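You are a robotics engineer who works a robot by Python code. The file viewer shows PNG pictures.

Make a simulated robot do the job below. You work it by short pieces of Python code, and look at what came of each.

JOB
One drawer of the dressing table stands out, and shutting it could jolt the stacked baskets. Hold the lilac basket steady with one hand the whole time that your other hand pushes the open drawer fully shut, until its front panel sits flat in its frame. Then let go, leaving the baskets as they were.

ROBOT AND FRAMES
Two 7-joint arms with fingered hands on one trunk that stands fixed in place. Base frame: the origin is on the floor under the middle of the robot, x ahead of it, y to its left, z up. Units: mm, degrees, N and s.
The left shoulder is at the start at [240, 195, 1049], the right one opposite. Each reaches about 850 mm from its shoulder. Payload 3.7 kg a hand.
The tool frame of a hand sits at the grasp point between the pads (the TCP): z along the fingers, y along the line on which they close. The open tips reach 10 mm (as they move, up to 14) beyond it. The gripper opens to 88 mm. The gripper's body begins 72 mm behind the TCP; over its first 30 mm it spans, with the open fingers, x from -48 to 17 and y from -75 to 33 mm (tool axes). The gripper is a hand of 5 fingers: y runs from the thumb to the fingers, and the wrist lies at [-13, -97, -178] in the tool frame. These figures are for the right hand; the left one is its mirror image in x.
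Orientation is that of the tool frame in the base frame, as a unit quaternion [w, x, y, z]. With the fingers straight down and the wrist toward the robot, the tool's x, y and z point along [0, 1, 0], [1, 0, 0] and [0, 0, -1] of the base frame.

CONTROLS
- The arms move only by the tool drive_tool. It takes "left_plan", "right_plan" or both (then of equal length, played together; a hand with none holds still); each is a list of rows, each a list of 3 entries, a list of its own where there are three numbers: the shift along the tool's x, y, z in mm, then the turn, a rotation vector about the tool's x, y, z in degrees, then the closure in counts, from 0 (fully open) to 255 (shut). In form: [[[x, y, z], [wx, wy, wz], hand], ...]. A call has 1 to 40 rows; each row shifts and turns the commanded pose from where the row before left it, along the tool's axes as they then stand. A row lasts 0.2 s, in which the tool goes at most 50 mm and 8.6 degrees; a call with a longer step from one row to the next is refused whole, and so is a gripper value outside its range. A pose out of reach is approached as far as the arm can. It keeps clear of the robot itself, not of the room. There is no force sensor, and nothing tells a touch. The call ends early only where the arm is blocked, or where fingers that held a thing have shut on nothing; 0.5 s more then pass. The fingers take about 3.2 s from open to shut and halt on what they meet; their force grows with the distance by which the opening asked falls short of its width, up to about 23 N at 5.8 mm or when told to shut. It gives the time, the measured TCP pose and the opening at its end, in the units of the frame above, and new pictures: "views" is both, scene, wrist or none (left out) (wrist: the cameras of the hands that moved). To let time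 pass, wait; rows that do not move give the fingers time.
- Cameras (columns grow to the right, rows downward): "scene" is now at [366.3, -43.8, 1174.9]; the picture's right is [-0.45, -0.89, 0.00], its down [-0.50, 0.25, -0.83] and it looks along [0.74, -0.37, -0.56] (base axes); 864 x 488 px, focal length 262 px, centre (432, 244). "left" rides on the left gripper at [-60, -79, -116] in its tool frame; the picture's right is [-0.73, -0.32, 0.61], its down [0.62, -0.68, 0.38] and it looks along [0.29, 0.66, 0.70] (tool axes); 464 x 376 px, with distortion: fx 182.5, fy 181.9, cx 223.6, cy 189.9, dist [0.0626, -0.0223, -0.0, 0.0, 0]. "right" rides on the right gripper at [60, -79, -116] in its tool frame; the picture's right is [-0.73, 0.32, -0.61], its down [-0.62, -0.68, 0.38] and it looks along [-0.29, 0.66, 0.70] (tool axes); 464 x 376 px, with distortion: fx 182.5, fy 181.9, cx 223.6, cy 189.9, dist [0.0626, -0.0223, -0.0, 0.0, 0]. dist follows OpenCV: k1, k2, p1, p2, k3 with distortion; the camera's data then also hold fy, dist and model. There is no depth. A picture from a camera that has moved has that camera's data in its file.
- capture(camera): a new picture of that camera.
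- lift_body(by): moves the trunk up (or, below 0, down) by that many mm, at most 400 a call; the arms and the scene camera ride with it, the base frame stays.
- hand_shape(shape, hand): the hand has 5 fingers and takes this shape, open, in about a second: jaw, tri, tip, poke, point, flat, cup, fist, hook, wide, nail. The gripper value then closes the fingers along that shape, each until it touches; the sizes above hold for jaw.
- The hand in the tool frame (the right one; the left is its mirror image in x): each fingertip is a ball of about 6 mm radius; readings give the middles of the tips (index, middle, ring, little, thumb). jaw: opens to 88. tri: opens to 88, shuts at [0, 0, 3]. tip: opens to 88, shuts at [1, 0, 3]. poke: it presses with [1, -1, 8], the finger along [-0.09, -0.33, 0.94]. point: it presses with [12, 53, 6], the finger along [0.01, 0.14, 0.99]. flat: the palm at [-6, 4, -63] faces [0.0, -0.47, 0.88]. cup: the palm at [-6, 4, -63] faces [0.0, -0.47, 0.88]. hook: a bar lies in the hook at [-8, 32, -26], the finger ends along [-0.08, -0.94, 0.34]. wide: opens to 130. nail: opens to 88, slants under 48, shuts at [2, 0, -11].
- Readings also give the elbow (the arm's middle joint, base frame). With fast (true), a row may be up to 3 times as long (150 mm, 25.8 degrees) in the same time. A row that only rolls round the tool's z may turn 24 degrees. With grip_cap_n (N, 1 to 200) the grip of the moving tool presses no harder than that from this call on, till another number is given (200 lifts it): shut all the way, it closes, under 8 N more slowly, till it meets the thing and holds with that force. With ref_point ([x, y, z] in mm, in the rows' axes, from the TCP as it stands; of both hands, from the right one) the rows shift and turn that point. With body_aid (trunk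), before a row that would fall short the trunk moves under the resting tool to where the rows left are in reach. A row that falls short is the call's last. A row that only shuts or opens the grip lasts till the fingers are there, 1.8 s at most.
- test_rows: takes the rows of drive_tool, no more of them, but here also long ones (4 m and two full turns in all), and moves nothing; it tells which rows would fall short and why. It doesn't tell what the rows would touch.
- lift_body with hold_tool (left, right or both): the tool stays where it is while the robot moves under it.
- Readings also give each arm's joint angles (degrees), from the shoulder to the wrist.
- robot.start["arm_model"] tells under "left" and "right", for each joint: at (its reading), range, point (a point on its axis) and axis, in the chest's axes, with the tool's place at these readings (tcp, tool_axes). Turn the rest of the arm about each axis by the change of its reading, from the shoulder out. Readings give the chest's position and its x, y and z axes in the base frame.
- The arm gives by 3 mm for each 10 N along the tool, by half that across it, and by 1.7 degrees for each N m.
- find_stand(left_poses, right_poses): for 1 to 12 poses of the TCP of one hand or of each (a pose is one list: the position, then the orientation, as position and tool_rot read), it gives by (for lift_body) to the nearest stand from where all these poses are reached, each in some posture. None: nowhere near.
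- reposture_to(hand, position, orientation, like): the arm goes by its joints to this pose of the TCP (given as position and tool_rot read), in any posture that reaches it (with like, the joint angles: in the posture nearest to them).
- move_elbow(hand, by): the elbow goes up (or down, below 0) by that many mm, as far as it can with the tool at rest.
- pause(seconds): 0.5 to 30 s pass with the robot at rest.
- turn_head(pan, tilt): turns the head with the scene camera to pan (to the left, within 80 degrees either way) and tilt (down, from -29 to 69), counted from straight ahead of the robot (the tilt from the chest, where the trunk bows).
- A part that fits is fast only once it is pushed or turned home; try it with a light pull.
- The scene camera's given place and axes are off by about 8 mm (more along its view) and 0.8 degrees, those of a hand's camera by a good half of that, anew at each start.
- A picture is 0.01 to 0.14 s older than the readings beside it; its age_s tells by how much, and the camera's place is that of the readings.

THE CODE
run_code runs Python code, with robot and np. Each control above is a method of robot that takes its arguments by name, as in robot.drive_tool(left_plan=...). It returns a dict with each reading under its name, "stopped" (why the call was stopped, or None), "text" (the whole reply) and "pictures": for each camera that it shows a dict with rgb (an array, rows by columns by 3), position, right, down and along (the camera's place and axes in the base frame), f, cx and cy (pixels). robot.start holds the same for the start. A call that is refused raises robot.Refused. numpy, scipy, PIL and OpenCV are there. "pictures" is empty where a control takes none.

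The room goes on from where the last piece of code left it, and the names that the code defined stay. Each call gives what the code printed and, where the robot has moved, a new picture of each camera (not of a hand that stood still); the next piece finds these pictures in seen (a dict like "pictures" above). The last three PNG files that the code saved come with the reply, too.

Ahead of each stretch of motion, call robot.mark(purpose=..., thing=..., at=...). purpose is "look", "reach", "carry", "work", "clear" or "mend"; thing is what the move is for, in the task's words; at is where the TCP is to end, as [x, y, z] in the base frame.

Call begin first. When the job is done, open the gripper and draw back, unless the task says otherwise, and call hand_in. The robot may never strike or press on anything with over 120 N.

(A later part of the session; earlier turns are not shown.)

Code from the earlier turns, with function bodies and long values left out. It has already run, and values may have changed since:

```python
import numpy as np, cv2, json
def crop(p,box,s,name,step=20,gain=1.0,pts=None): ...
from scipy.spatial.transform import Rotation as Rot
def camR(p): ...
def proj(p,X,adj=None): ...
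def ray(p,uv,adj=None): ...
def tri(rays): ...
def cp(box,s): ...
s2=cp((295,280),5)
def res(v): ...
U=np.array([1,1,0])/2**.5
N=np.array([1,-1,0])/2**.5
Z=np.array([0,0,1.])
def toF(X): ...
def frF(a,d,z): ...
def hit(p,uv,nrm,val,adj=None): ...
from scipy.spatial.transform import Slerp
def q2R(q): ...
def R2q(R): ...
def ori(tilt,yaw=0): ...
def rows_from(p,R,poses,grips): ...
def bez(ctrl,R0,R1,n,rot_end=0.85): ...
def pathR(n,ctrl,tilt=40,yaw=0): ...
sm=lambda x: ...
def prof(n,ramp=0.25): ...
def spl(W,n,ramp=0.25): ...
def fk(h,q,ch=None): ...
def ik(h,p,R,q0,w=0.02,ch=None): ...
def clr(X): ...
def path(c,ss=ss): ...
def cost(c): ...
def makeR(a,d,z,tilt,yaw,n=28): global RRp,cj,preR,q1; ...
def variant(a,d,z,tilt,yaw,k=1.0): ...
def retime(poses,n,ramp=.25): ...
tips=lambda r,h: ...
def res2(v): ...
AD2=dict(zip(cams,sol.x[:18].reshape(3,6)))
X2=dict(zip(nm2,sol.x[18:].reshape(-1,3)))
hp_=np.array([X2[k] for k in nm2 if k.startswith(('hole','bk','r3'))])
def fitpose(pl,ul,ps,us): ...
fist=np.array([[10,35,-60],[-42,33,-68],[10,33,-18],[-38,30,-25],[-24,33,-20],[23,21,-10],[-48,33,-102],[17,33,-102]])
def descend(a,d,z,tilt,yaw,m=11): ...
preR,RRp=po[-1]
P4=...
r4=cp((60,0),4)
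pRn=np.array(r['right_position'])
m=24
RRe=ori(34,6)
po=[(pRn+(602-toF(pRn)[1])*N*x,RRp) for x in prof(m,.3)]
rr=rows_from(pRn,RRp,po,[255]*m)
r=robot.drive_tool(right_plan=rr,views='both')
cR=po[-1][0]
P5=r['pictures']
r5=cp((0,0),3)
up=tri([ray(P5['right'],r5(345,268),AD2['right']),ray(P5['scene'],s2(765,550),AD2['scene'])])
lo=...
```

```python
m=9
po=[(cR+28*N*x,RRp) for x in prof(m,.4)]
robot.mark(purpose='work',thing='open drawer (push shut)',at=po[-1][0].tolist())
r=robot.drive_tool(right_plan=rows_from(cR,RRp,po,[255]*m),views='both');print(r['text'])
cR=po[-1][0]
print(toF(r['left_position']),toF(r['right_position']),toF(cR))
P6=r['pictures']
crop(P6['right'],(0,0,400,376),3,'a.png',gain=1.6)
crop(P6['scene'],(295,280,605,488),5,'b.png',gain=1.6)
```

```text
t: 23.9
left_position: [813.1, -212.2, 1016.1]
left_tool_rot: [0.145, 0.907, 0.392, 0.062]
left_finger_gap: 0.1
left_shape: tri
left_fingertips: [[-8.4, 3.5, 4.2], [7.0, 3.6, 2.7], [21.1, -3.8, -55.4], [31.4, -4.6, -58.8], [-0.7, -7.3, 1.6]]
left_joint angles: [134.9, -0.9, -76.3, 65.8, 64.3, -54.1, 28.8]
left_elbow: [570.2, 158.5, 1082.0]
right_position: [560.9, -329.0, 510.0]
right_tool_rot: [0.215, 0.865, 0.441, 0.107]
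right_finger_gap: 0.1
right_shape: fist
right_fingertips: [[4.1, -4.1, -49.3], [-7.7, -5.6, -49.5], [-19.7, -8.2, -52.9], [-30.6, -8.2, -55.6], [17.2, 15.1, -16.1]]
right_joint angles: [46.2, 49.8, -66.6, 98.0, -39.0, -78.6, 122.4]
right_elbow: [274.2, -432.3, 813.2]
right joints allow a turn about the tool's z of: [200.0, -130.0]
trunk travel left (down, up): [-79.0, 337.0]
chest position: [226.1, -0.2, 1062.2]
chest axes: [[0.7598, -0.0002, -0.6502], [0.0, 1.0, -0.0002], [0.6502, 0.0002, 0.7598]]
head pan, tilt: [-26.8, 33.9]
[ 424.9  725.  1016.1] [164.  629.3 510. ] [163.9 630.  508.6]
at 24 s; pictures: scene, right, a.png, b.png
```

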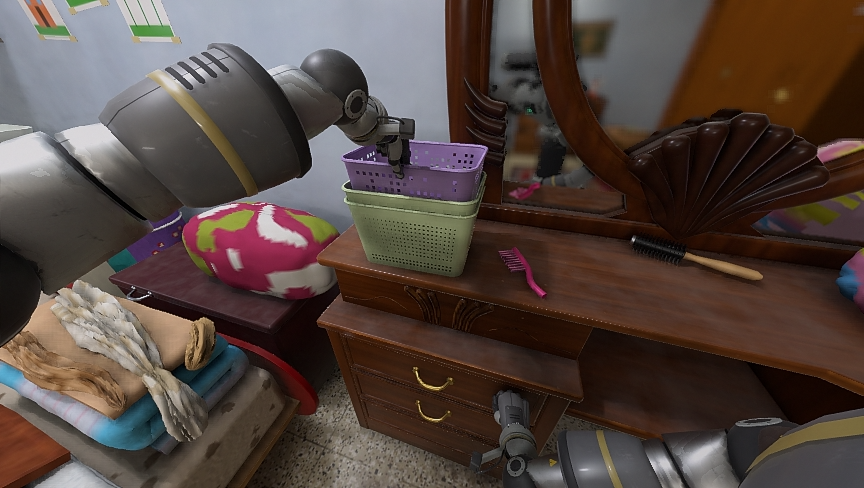

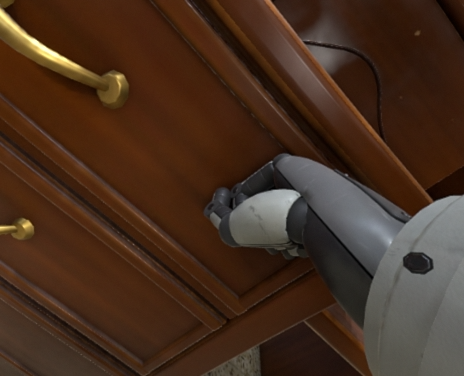

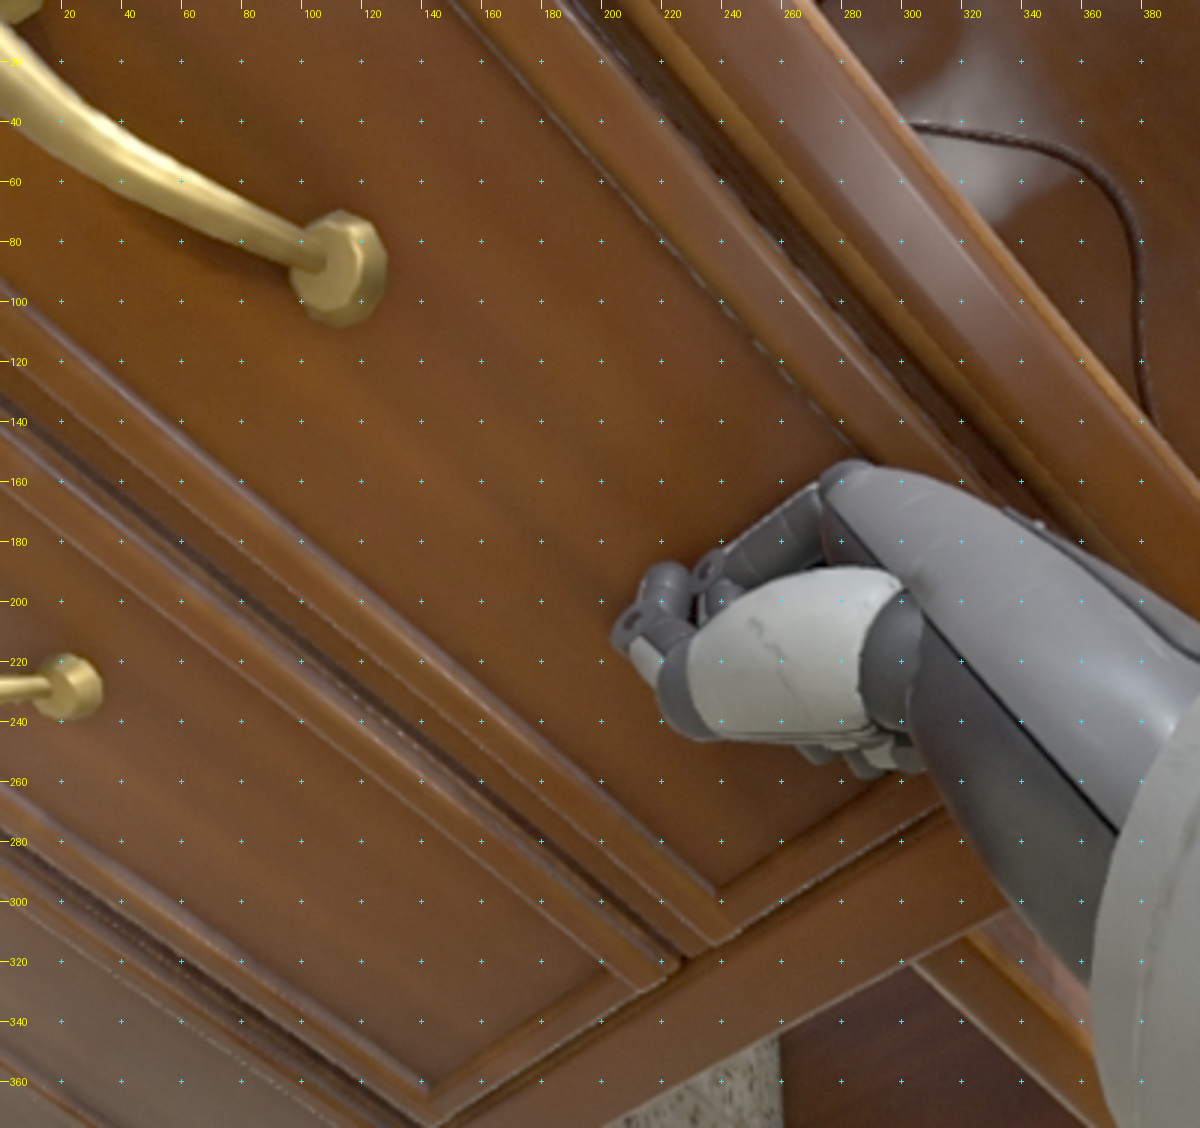

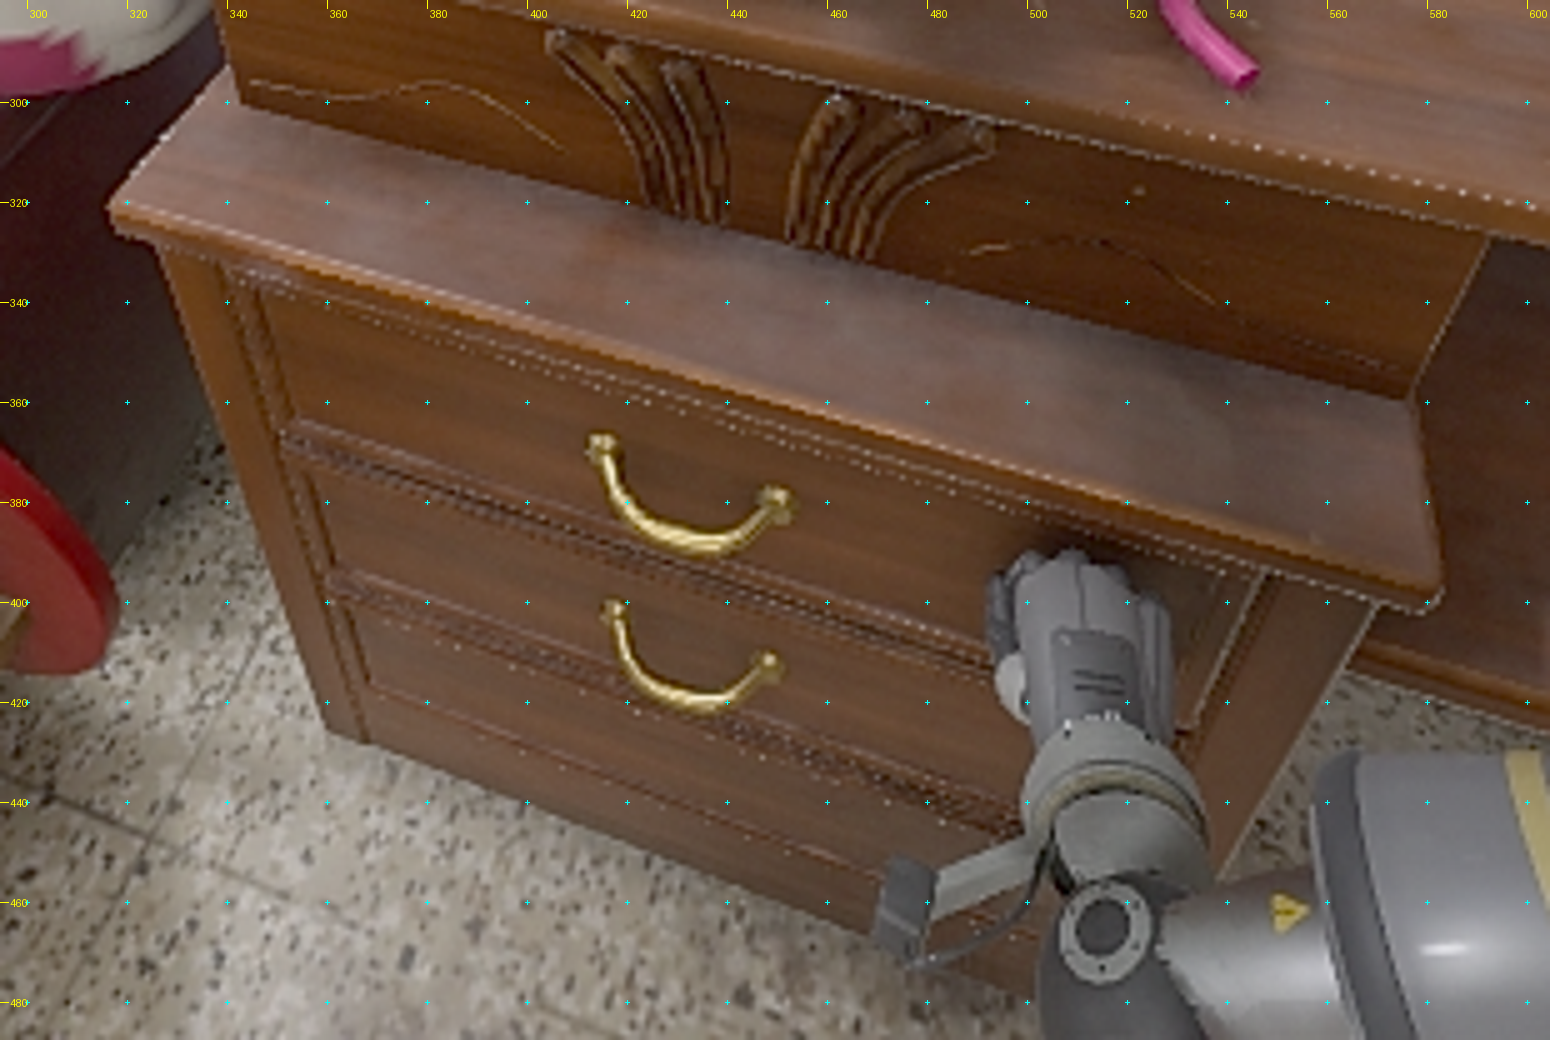

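```python
for a in (287,289,291): print(toF(hit(P6['right'],r5(340,264),U,a,AD2['right'])),toF(hit(P6['right'],r5(72,686),U,a,AD2['right'])))
g=P6['right']['rgb'].astype(float)[...,2]
pts=[]
for u in list(range(152,222,5))+list(range(243,310,5)):
    v0=int(round(309+(246-u)*0.625));col=g[v0-4:v0+5,u-1:u+2].mean(1);k=col.argmax();w=np.maximum(col-np.median(col),0)**2
    v=v0-4+(w*np.arange(len(col))).sum()/w.sum();pts.append((u,v));print(u,round(v,1),toF(hit(P6['right'],(u,v),U,78,AD2['right'])))
crop(P6['right'],(140,250,340,376),7,'a.png',gain=1.7,pts=pts)
```

```text
[287.  631.2 530. ] [287.  633.2 366.8]
[289.  634.4 528.8] [289.  636.5 361.7]
[291.  637.7 527.7] [291.  639.8 356.6]
152 368.9 [ 78.  640.2 293.6]
157 365.8 [ 78.  640.1 304.3]
162 362.6 [ 78.  640.  314.5]
167 359.3 [ 78.  640.  324.6]
172 356.4 [ 78.  639.7 334.5]
177 352.9 [ 78.  640.  343.9]
182 349.7 [ 78.  639.9 353.2]
187 346.4 [ 78.  639.9 362.3]
192 343.2 [ 78.  639.9 371.2]
197 340.3 [ 78.  639.4 380. ]
202 336.6 [ 78.  640.  388.3]
207 333.5 [ 78.  639.8 396.6]
212 330.0 [ 78.  640.1 404.7]
217 327.9 [ 78.  638.8 412.9]
243 311.5 [ 78.  638.5 451.3]
248 307.2 [ 78.  639.7 458.2]
253 304.0 [ 78.  639.6 465. ]
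258 300.9 [ 78.  639.5 471.6]
263 297.8 [ 78.  639.5 478.1]
268 294.8 [ 78.  639.4 484.4]
273 291.5 [ 78.  639.5 490.7]
278 288.3 [ 78.  639.6 496.8]
283 285.4 [ 78.  639.4 502.7]
288 282.1 [ 78.  639.5 508.6]
293 279.3 [ 78.  639.3 514.2]
298 276.2 [ 78.  639.4 519.8]
303 273.2 [ 78.  639.3 525.2]
308 270.4 [ 78.  639.1 530.5]
at 24 s; pictures: a.png
```

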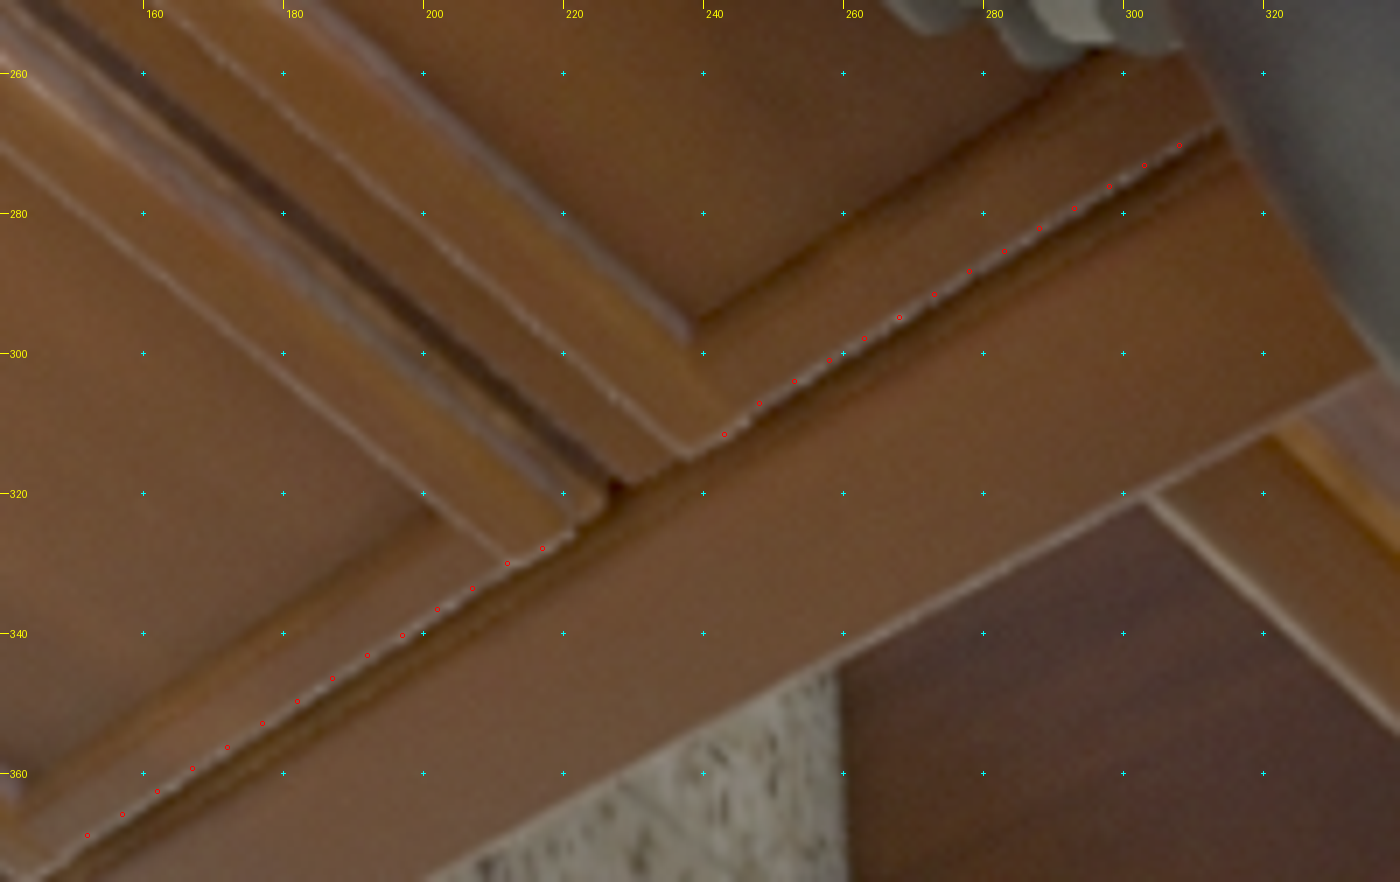

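```python
m=8
pe=frF(160,510,550)
po=bez([cR,cR-70*N,pe],RRp,RRp,m)
rr=rows_from(cR,RRp,po,[255,255,255,200,120,50,0,0])
t=robot.test_rows(right_plan=rr);print(t['text'])
if t['text'].startswith('every row'):
    robot.mark(purpose='clear',thing='drawer',at=pe.tolist())
    r=robot.drive_tool(right_plan=rr,views='both');print(r['text'])
    P7=r['pictures']
    crop(P7['scene'],(295,280,605,488),5,'b.png',gain=1.6)
    Pl=robot.capture(camera='left')['pictures']['left']
    crop(Pl,(130,90,410,340),5,'a.png',gain=1.3,pts=proj(Pl,hp_,AD2['left']))
```

```text
every row is in reach
right fingertips at the last pose, as now bent (base frame): [[456.0, -228.0, 591.0], [448.0, -237.0, 590.0], [438.0, -244.0, 593.0], [430.0, -252.0, 596.0], [490.0, -237.0, 571.0]]
t: 26.0
left_position: [813.4, -212.3, 1015.8]
left_tool_rot: [0.145, 0.907, 0.392, 0.062]
left_finger_gap: 0.1
left_shape: tri
left_fingertips: [[-7.9, 2.5, 3.7], [7.0, 3.6, 2.7], [21.1, -3.8, -55.4], [31.4, -4.6, -58.8], [-0.7, -7.3, 1.6]]
left_joint angles: [134.8, -1.0, -76.3, 65.7, 64.3, -54.1, 28.8]
left_elbow: [570.2, 158.5, 1082.0]
right_position: [474.9, -247.3, 550.8]
right_tool_rot: [0.217, 0.865, 0.439, 0.108]
right_finger_gap: 0.1
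right_shape: fist
right_fingertips: [[4.1, -4.1, -49.3], [-7.7, -4.4, -48.0], [-19.7, -8.2, -52.9], [-30.6, -8.2, -55.6], [17.2, 15.1, -16.1]]
right_joint angles: [39.4, 47.0, -72.2, 113.9, -46.8, -97.2, 117.4]
right_elbow: [242.5, -419.6, 803.7]
right joints allow a turn about the tool's z of: [160.0, -330.0]
trunk travel left (down, up): [-79.0, 337.0]
chest position: [226.0, -0.4, 1062.6]
chest axes: [[0.7605, 0.0, -0.6493], [0.0, 1.0, 0.0], [0.6493, 0.0, 0.7605]]
head pan, tilt: [-26.8, 33.9]
at 26 s; pictures: scene, right, b.png, a.png
```

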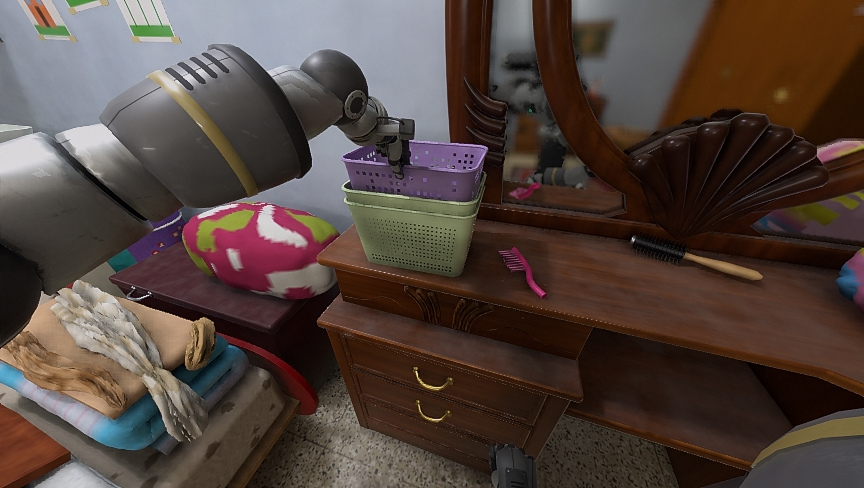

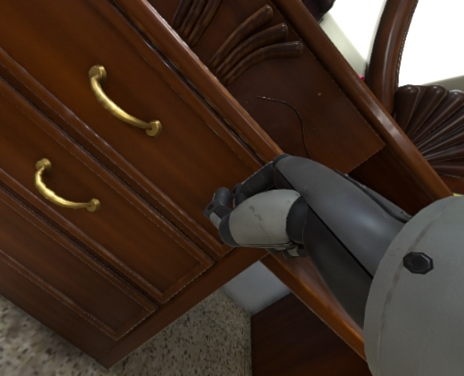

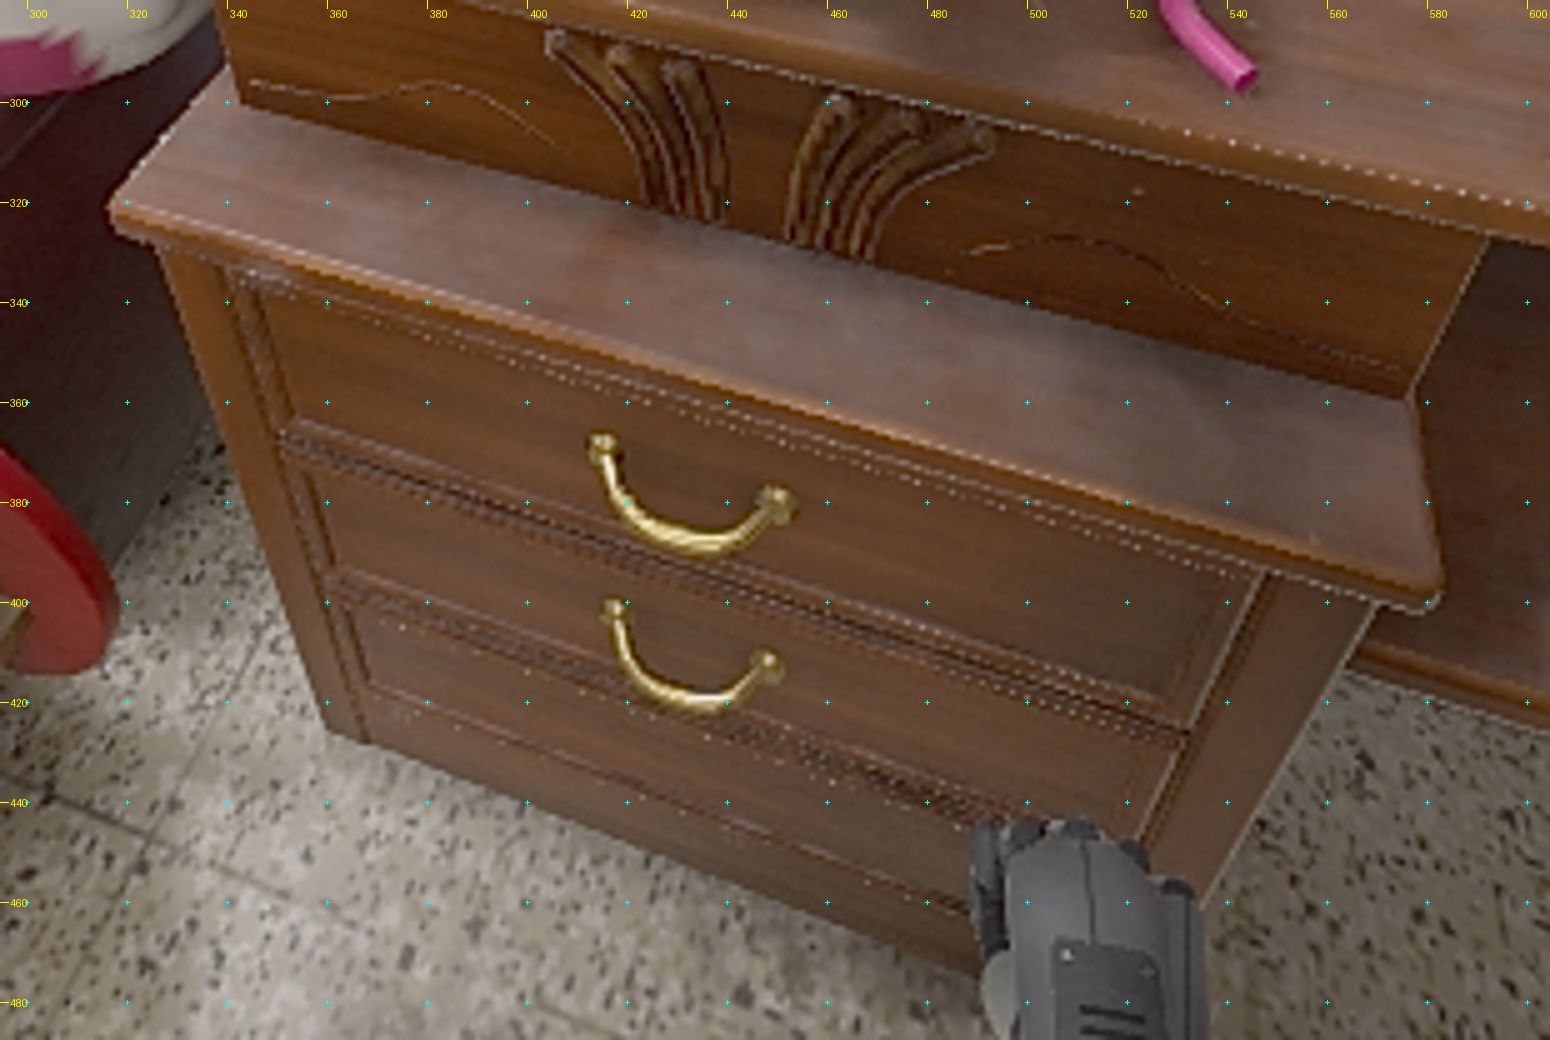

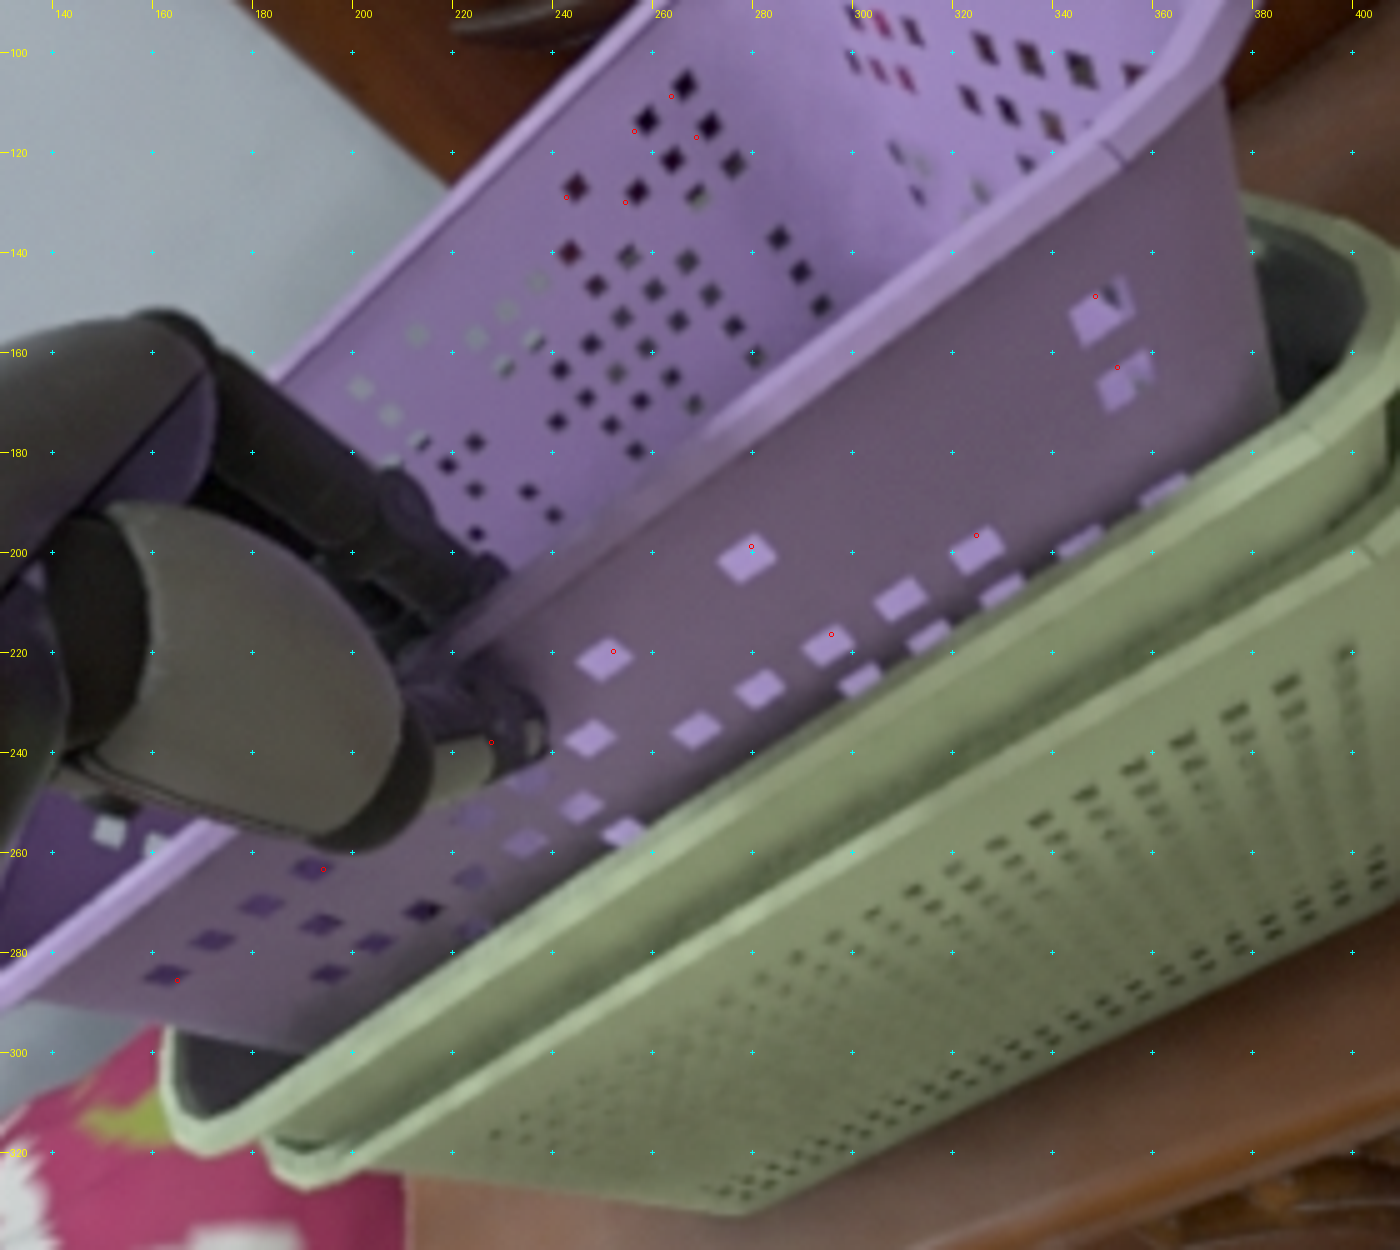

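```python
p0=np.array(r['left_position']);RLc=ori(18,1.8);m=10
pe=frF(430,610,1120)
po=bez([p0,p0+70*Z-10*N,frF(428,680,1112),pe],RLc,RLc,m)
rl=[[[0,0,0],[0,0,0],150]]+rows_from(p0,RLc,po,np.linspace(135,0,m))
t=robot.test_rows(left_plan=rl);print(t['text'])
if t['text'].startswith('every row'):
    robot.mark(purpose='clear',thing='lilac basket',at=pe.tolist())
    r=robot.drive_tool(left_plan=rl,views='both');print(r['text'])
    P8=r['pictures']
    crop(P8['scene'],(300,120,520,300),7,'a.png',gain=1.2,pts=proj(P8['scene'],np.r_[hp_,[X2['g_TR'],X2['g_BR']]],AD2['scene']))
    crop(P8['scene'],(295,280,605,488),5,'b.png',gain=1.6)
```

```text
every row is in reach
left fingertips at the last pose, as now bent (base frame): [[733.0, -136.0, 1118.0], [744.0, -125.0, 1119.0], [735.0, -98.0, 1172.0], [740.0, -89.0, 1175.0], [731.0, -123.0, 1116.0]]
t: 29.9
left_position: [736.1, -128.3, 1120.1]
left_tool_rot: [0.143, 0.907, 0.392, 0.062]
left_finger_gap: 83.1
left_shape: tri
left_fingertips: [[-6.8, 49.1, 3.0], [6.6, 50.2, 3.1], [20.6, -6.4, -46.0], [29.5, -7.2, -51.7], [-0.3, -49.8, 1.5]]
left_joint angles: [142.5, 14.5, -68.9, 89.4, 71.0, -68.3, 35.8]
left_elbow: [558.0, 252.2, 1129.9]
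right_position: [475.1, -247.5, 550.8]
right_tool_rot: [0.217, 0.865, 0.439, 0.108]
right_finger_gap: 0.1
right_shape: fist
right_fingertips: [[4.1, -4.1, -49.3], [-7.7, -4.4, -48.0], [-19.7, -8.2, -52.9], [-30.6, -8.2, -55.6], [17.2, 15.1, -16.1]]
right_joint angles: [39.3, 46.9, -72.2, 113.8, -46.8, -97.1, 117.4]
right_elbow: [242.5, -419.6, 803.7]
left joints allow a turn about the tool's z of: [100.0, -90.0]
trunk travel left (down, up): [-79.0, 337.0]
chest position: [224.9, 0.6, 1063.5]
chest axes: [[0.7618, 0.0001, -0.6479], [0.0, 1.0, 0.0], [0.6479, 0.0, 0.7618]]
head pan, tilt: [-26.8, 33.9]
at 30 s; pictures: scene, left, a.png, b.png
```

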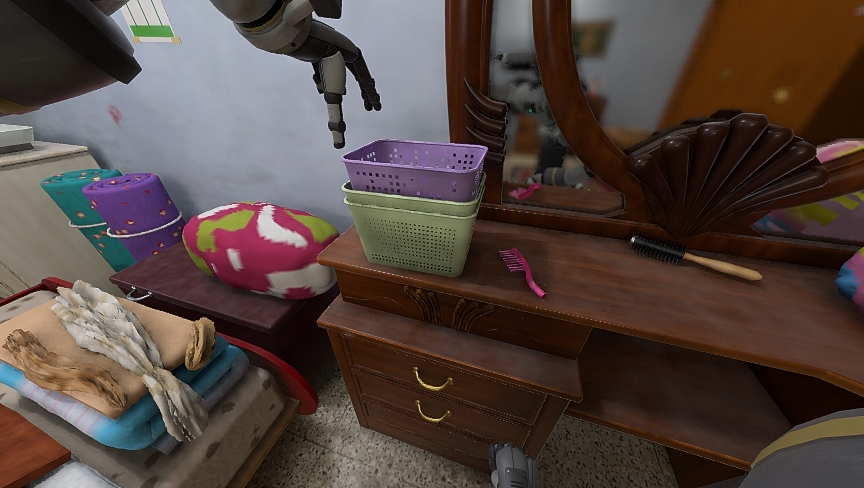

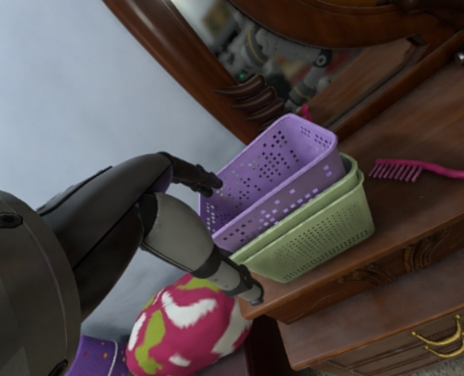

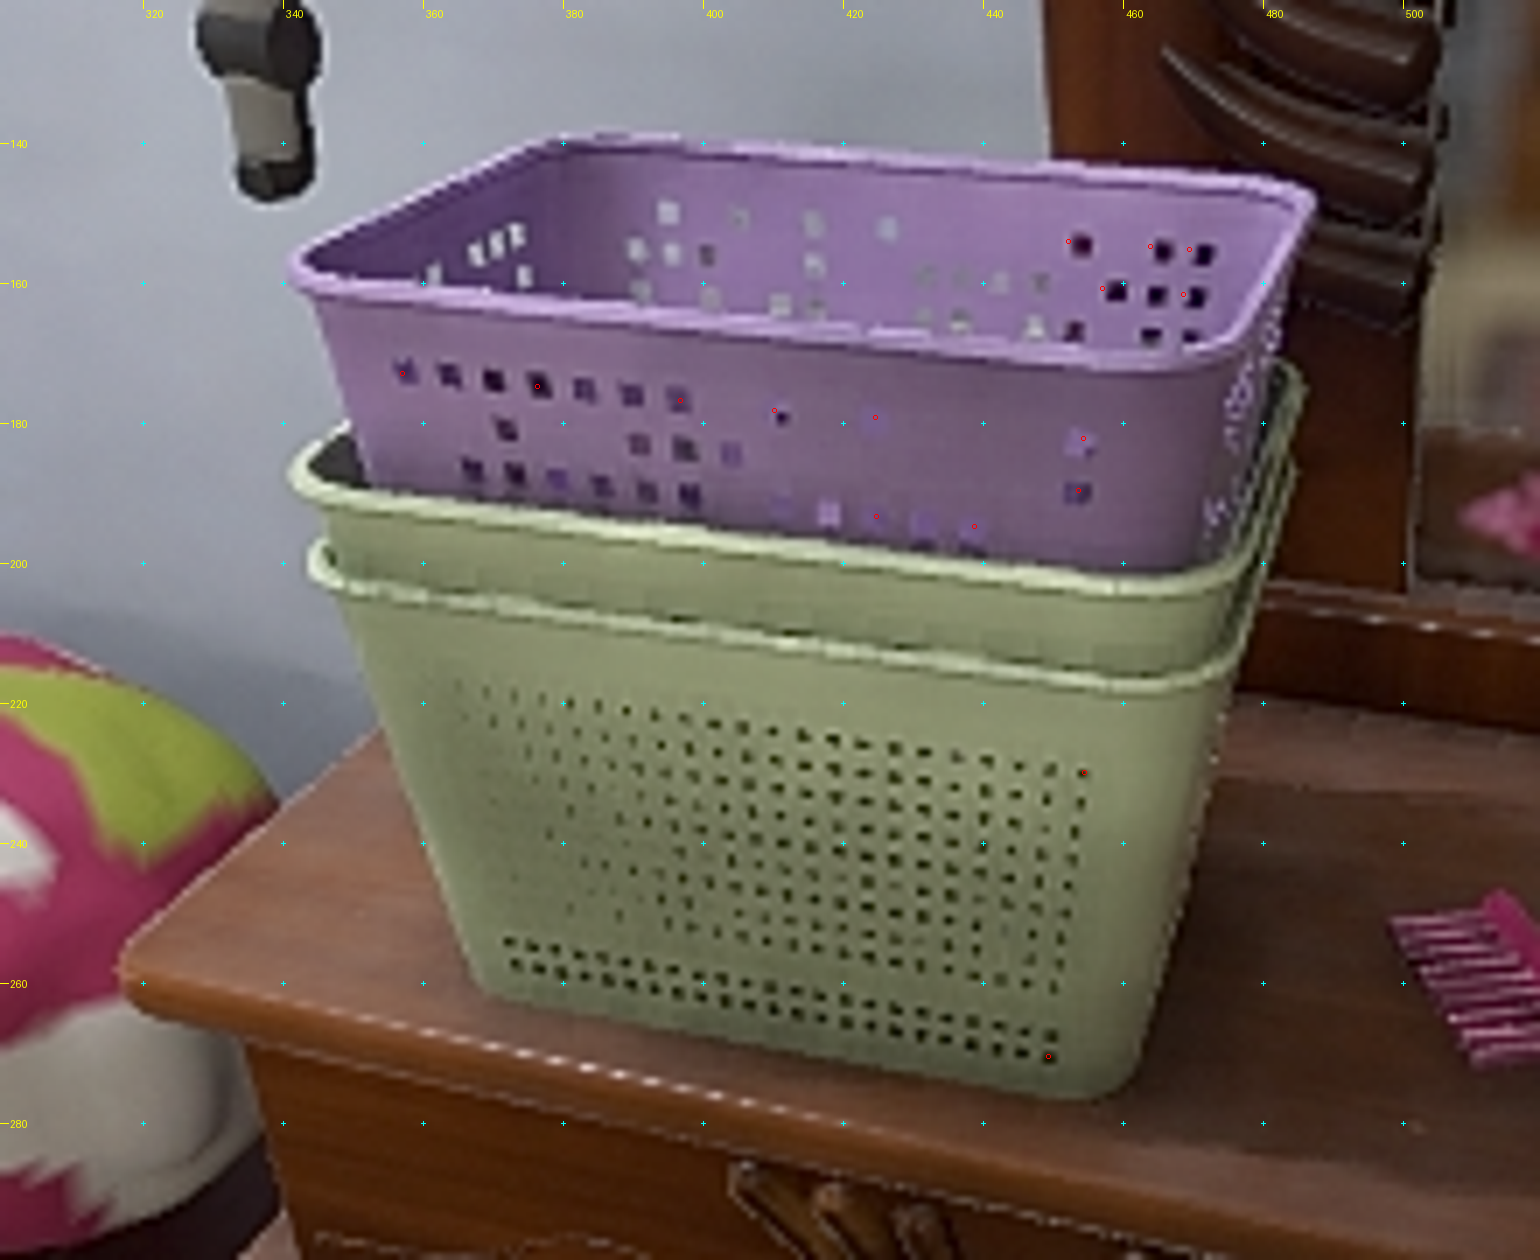

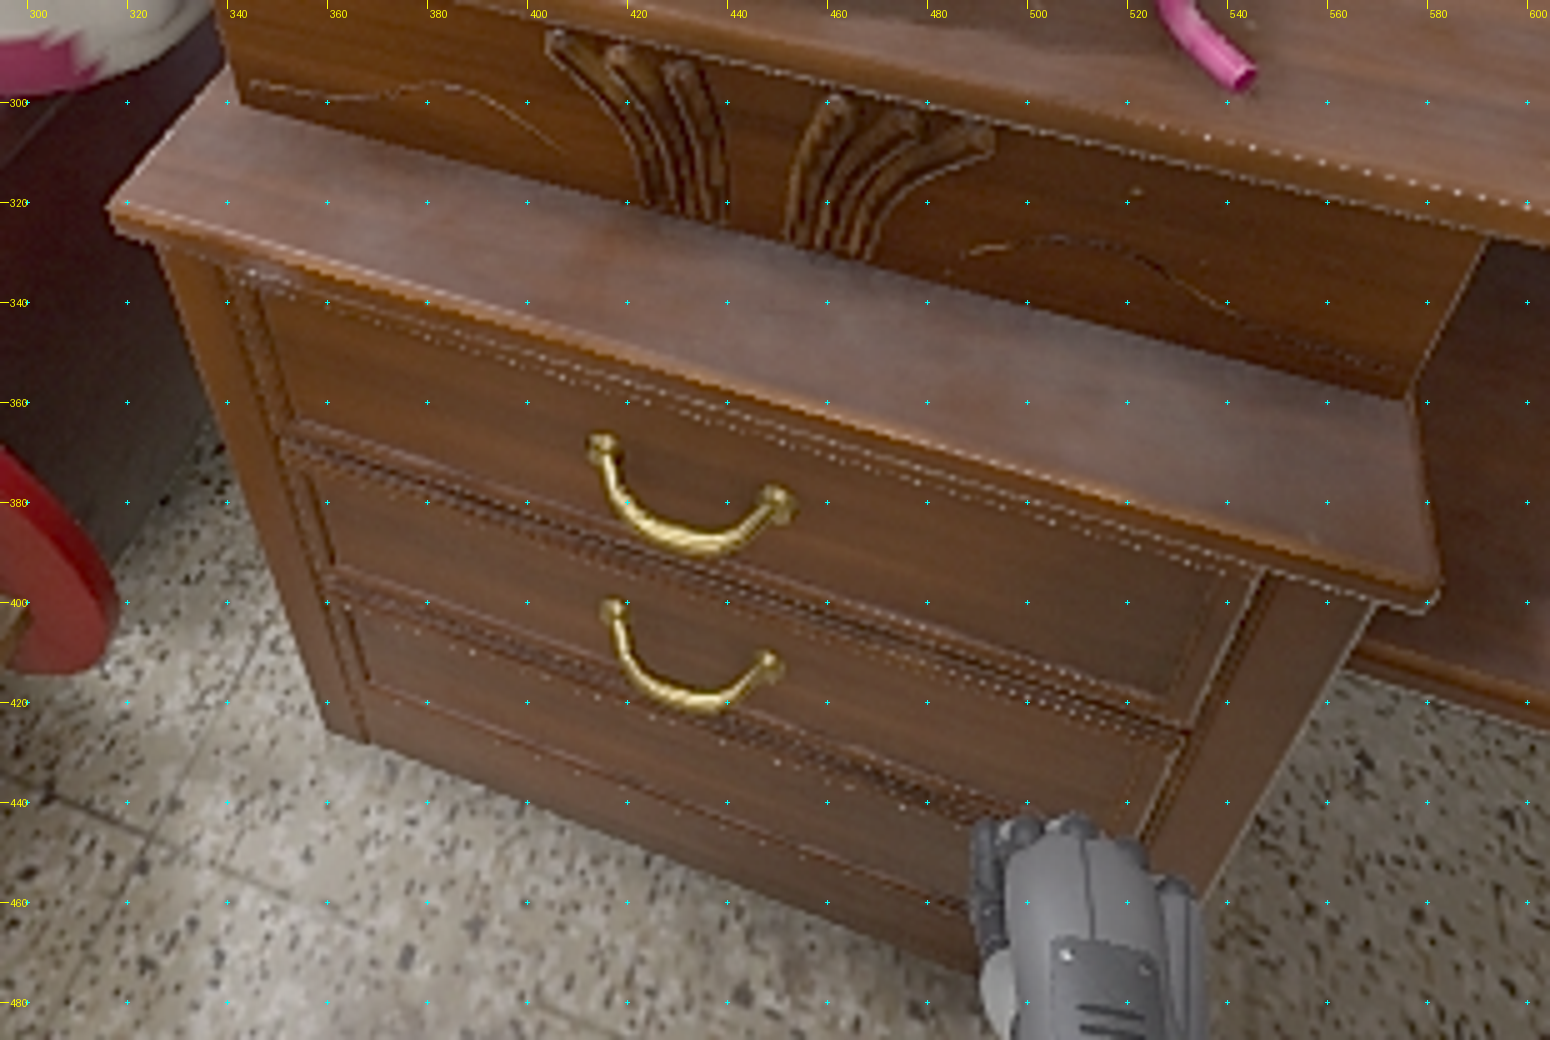

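Request:
hand_in()

```text
Handed in.
```

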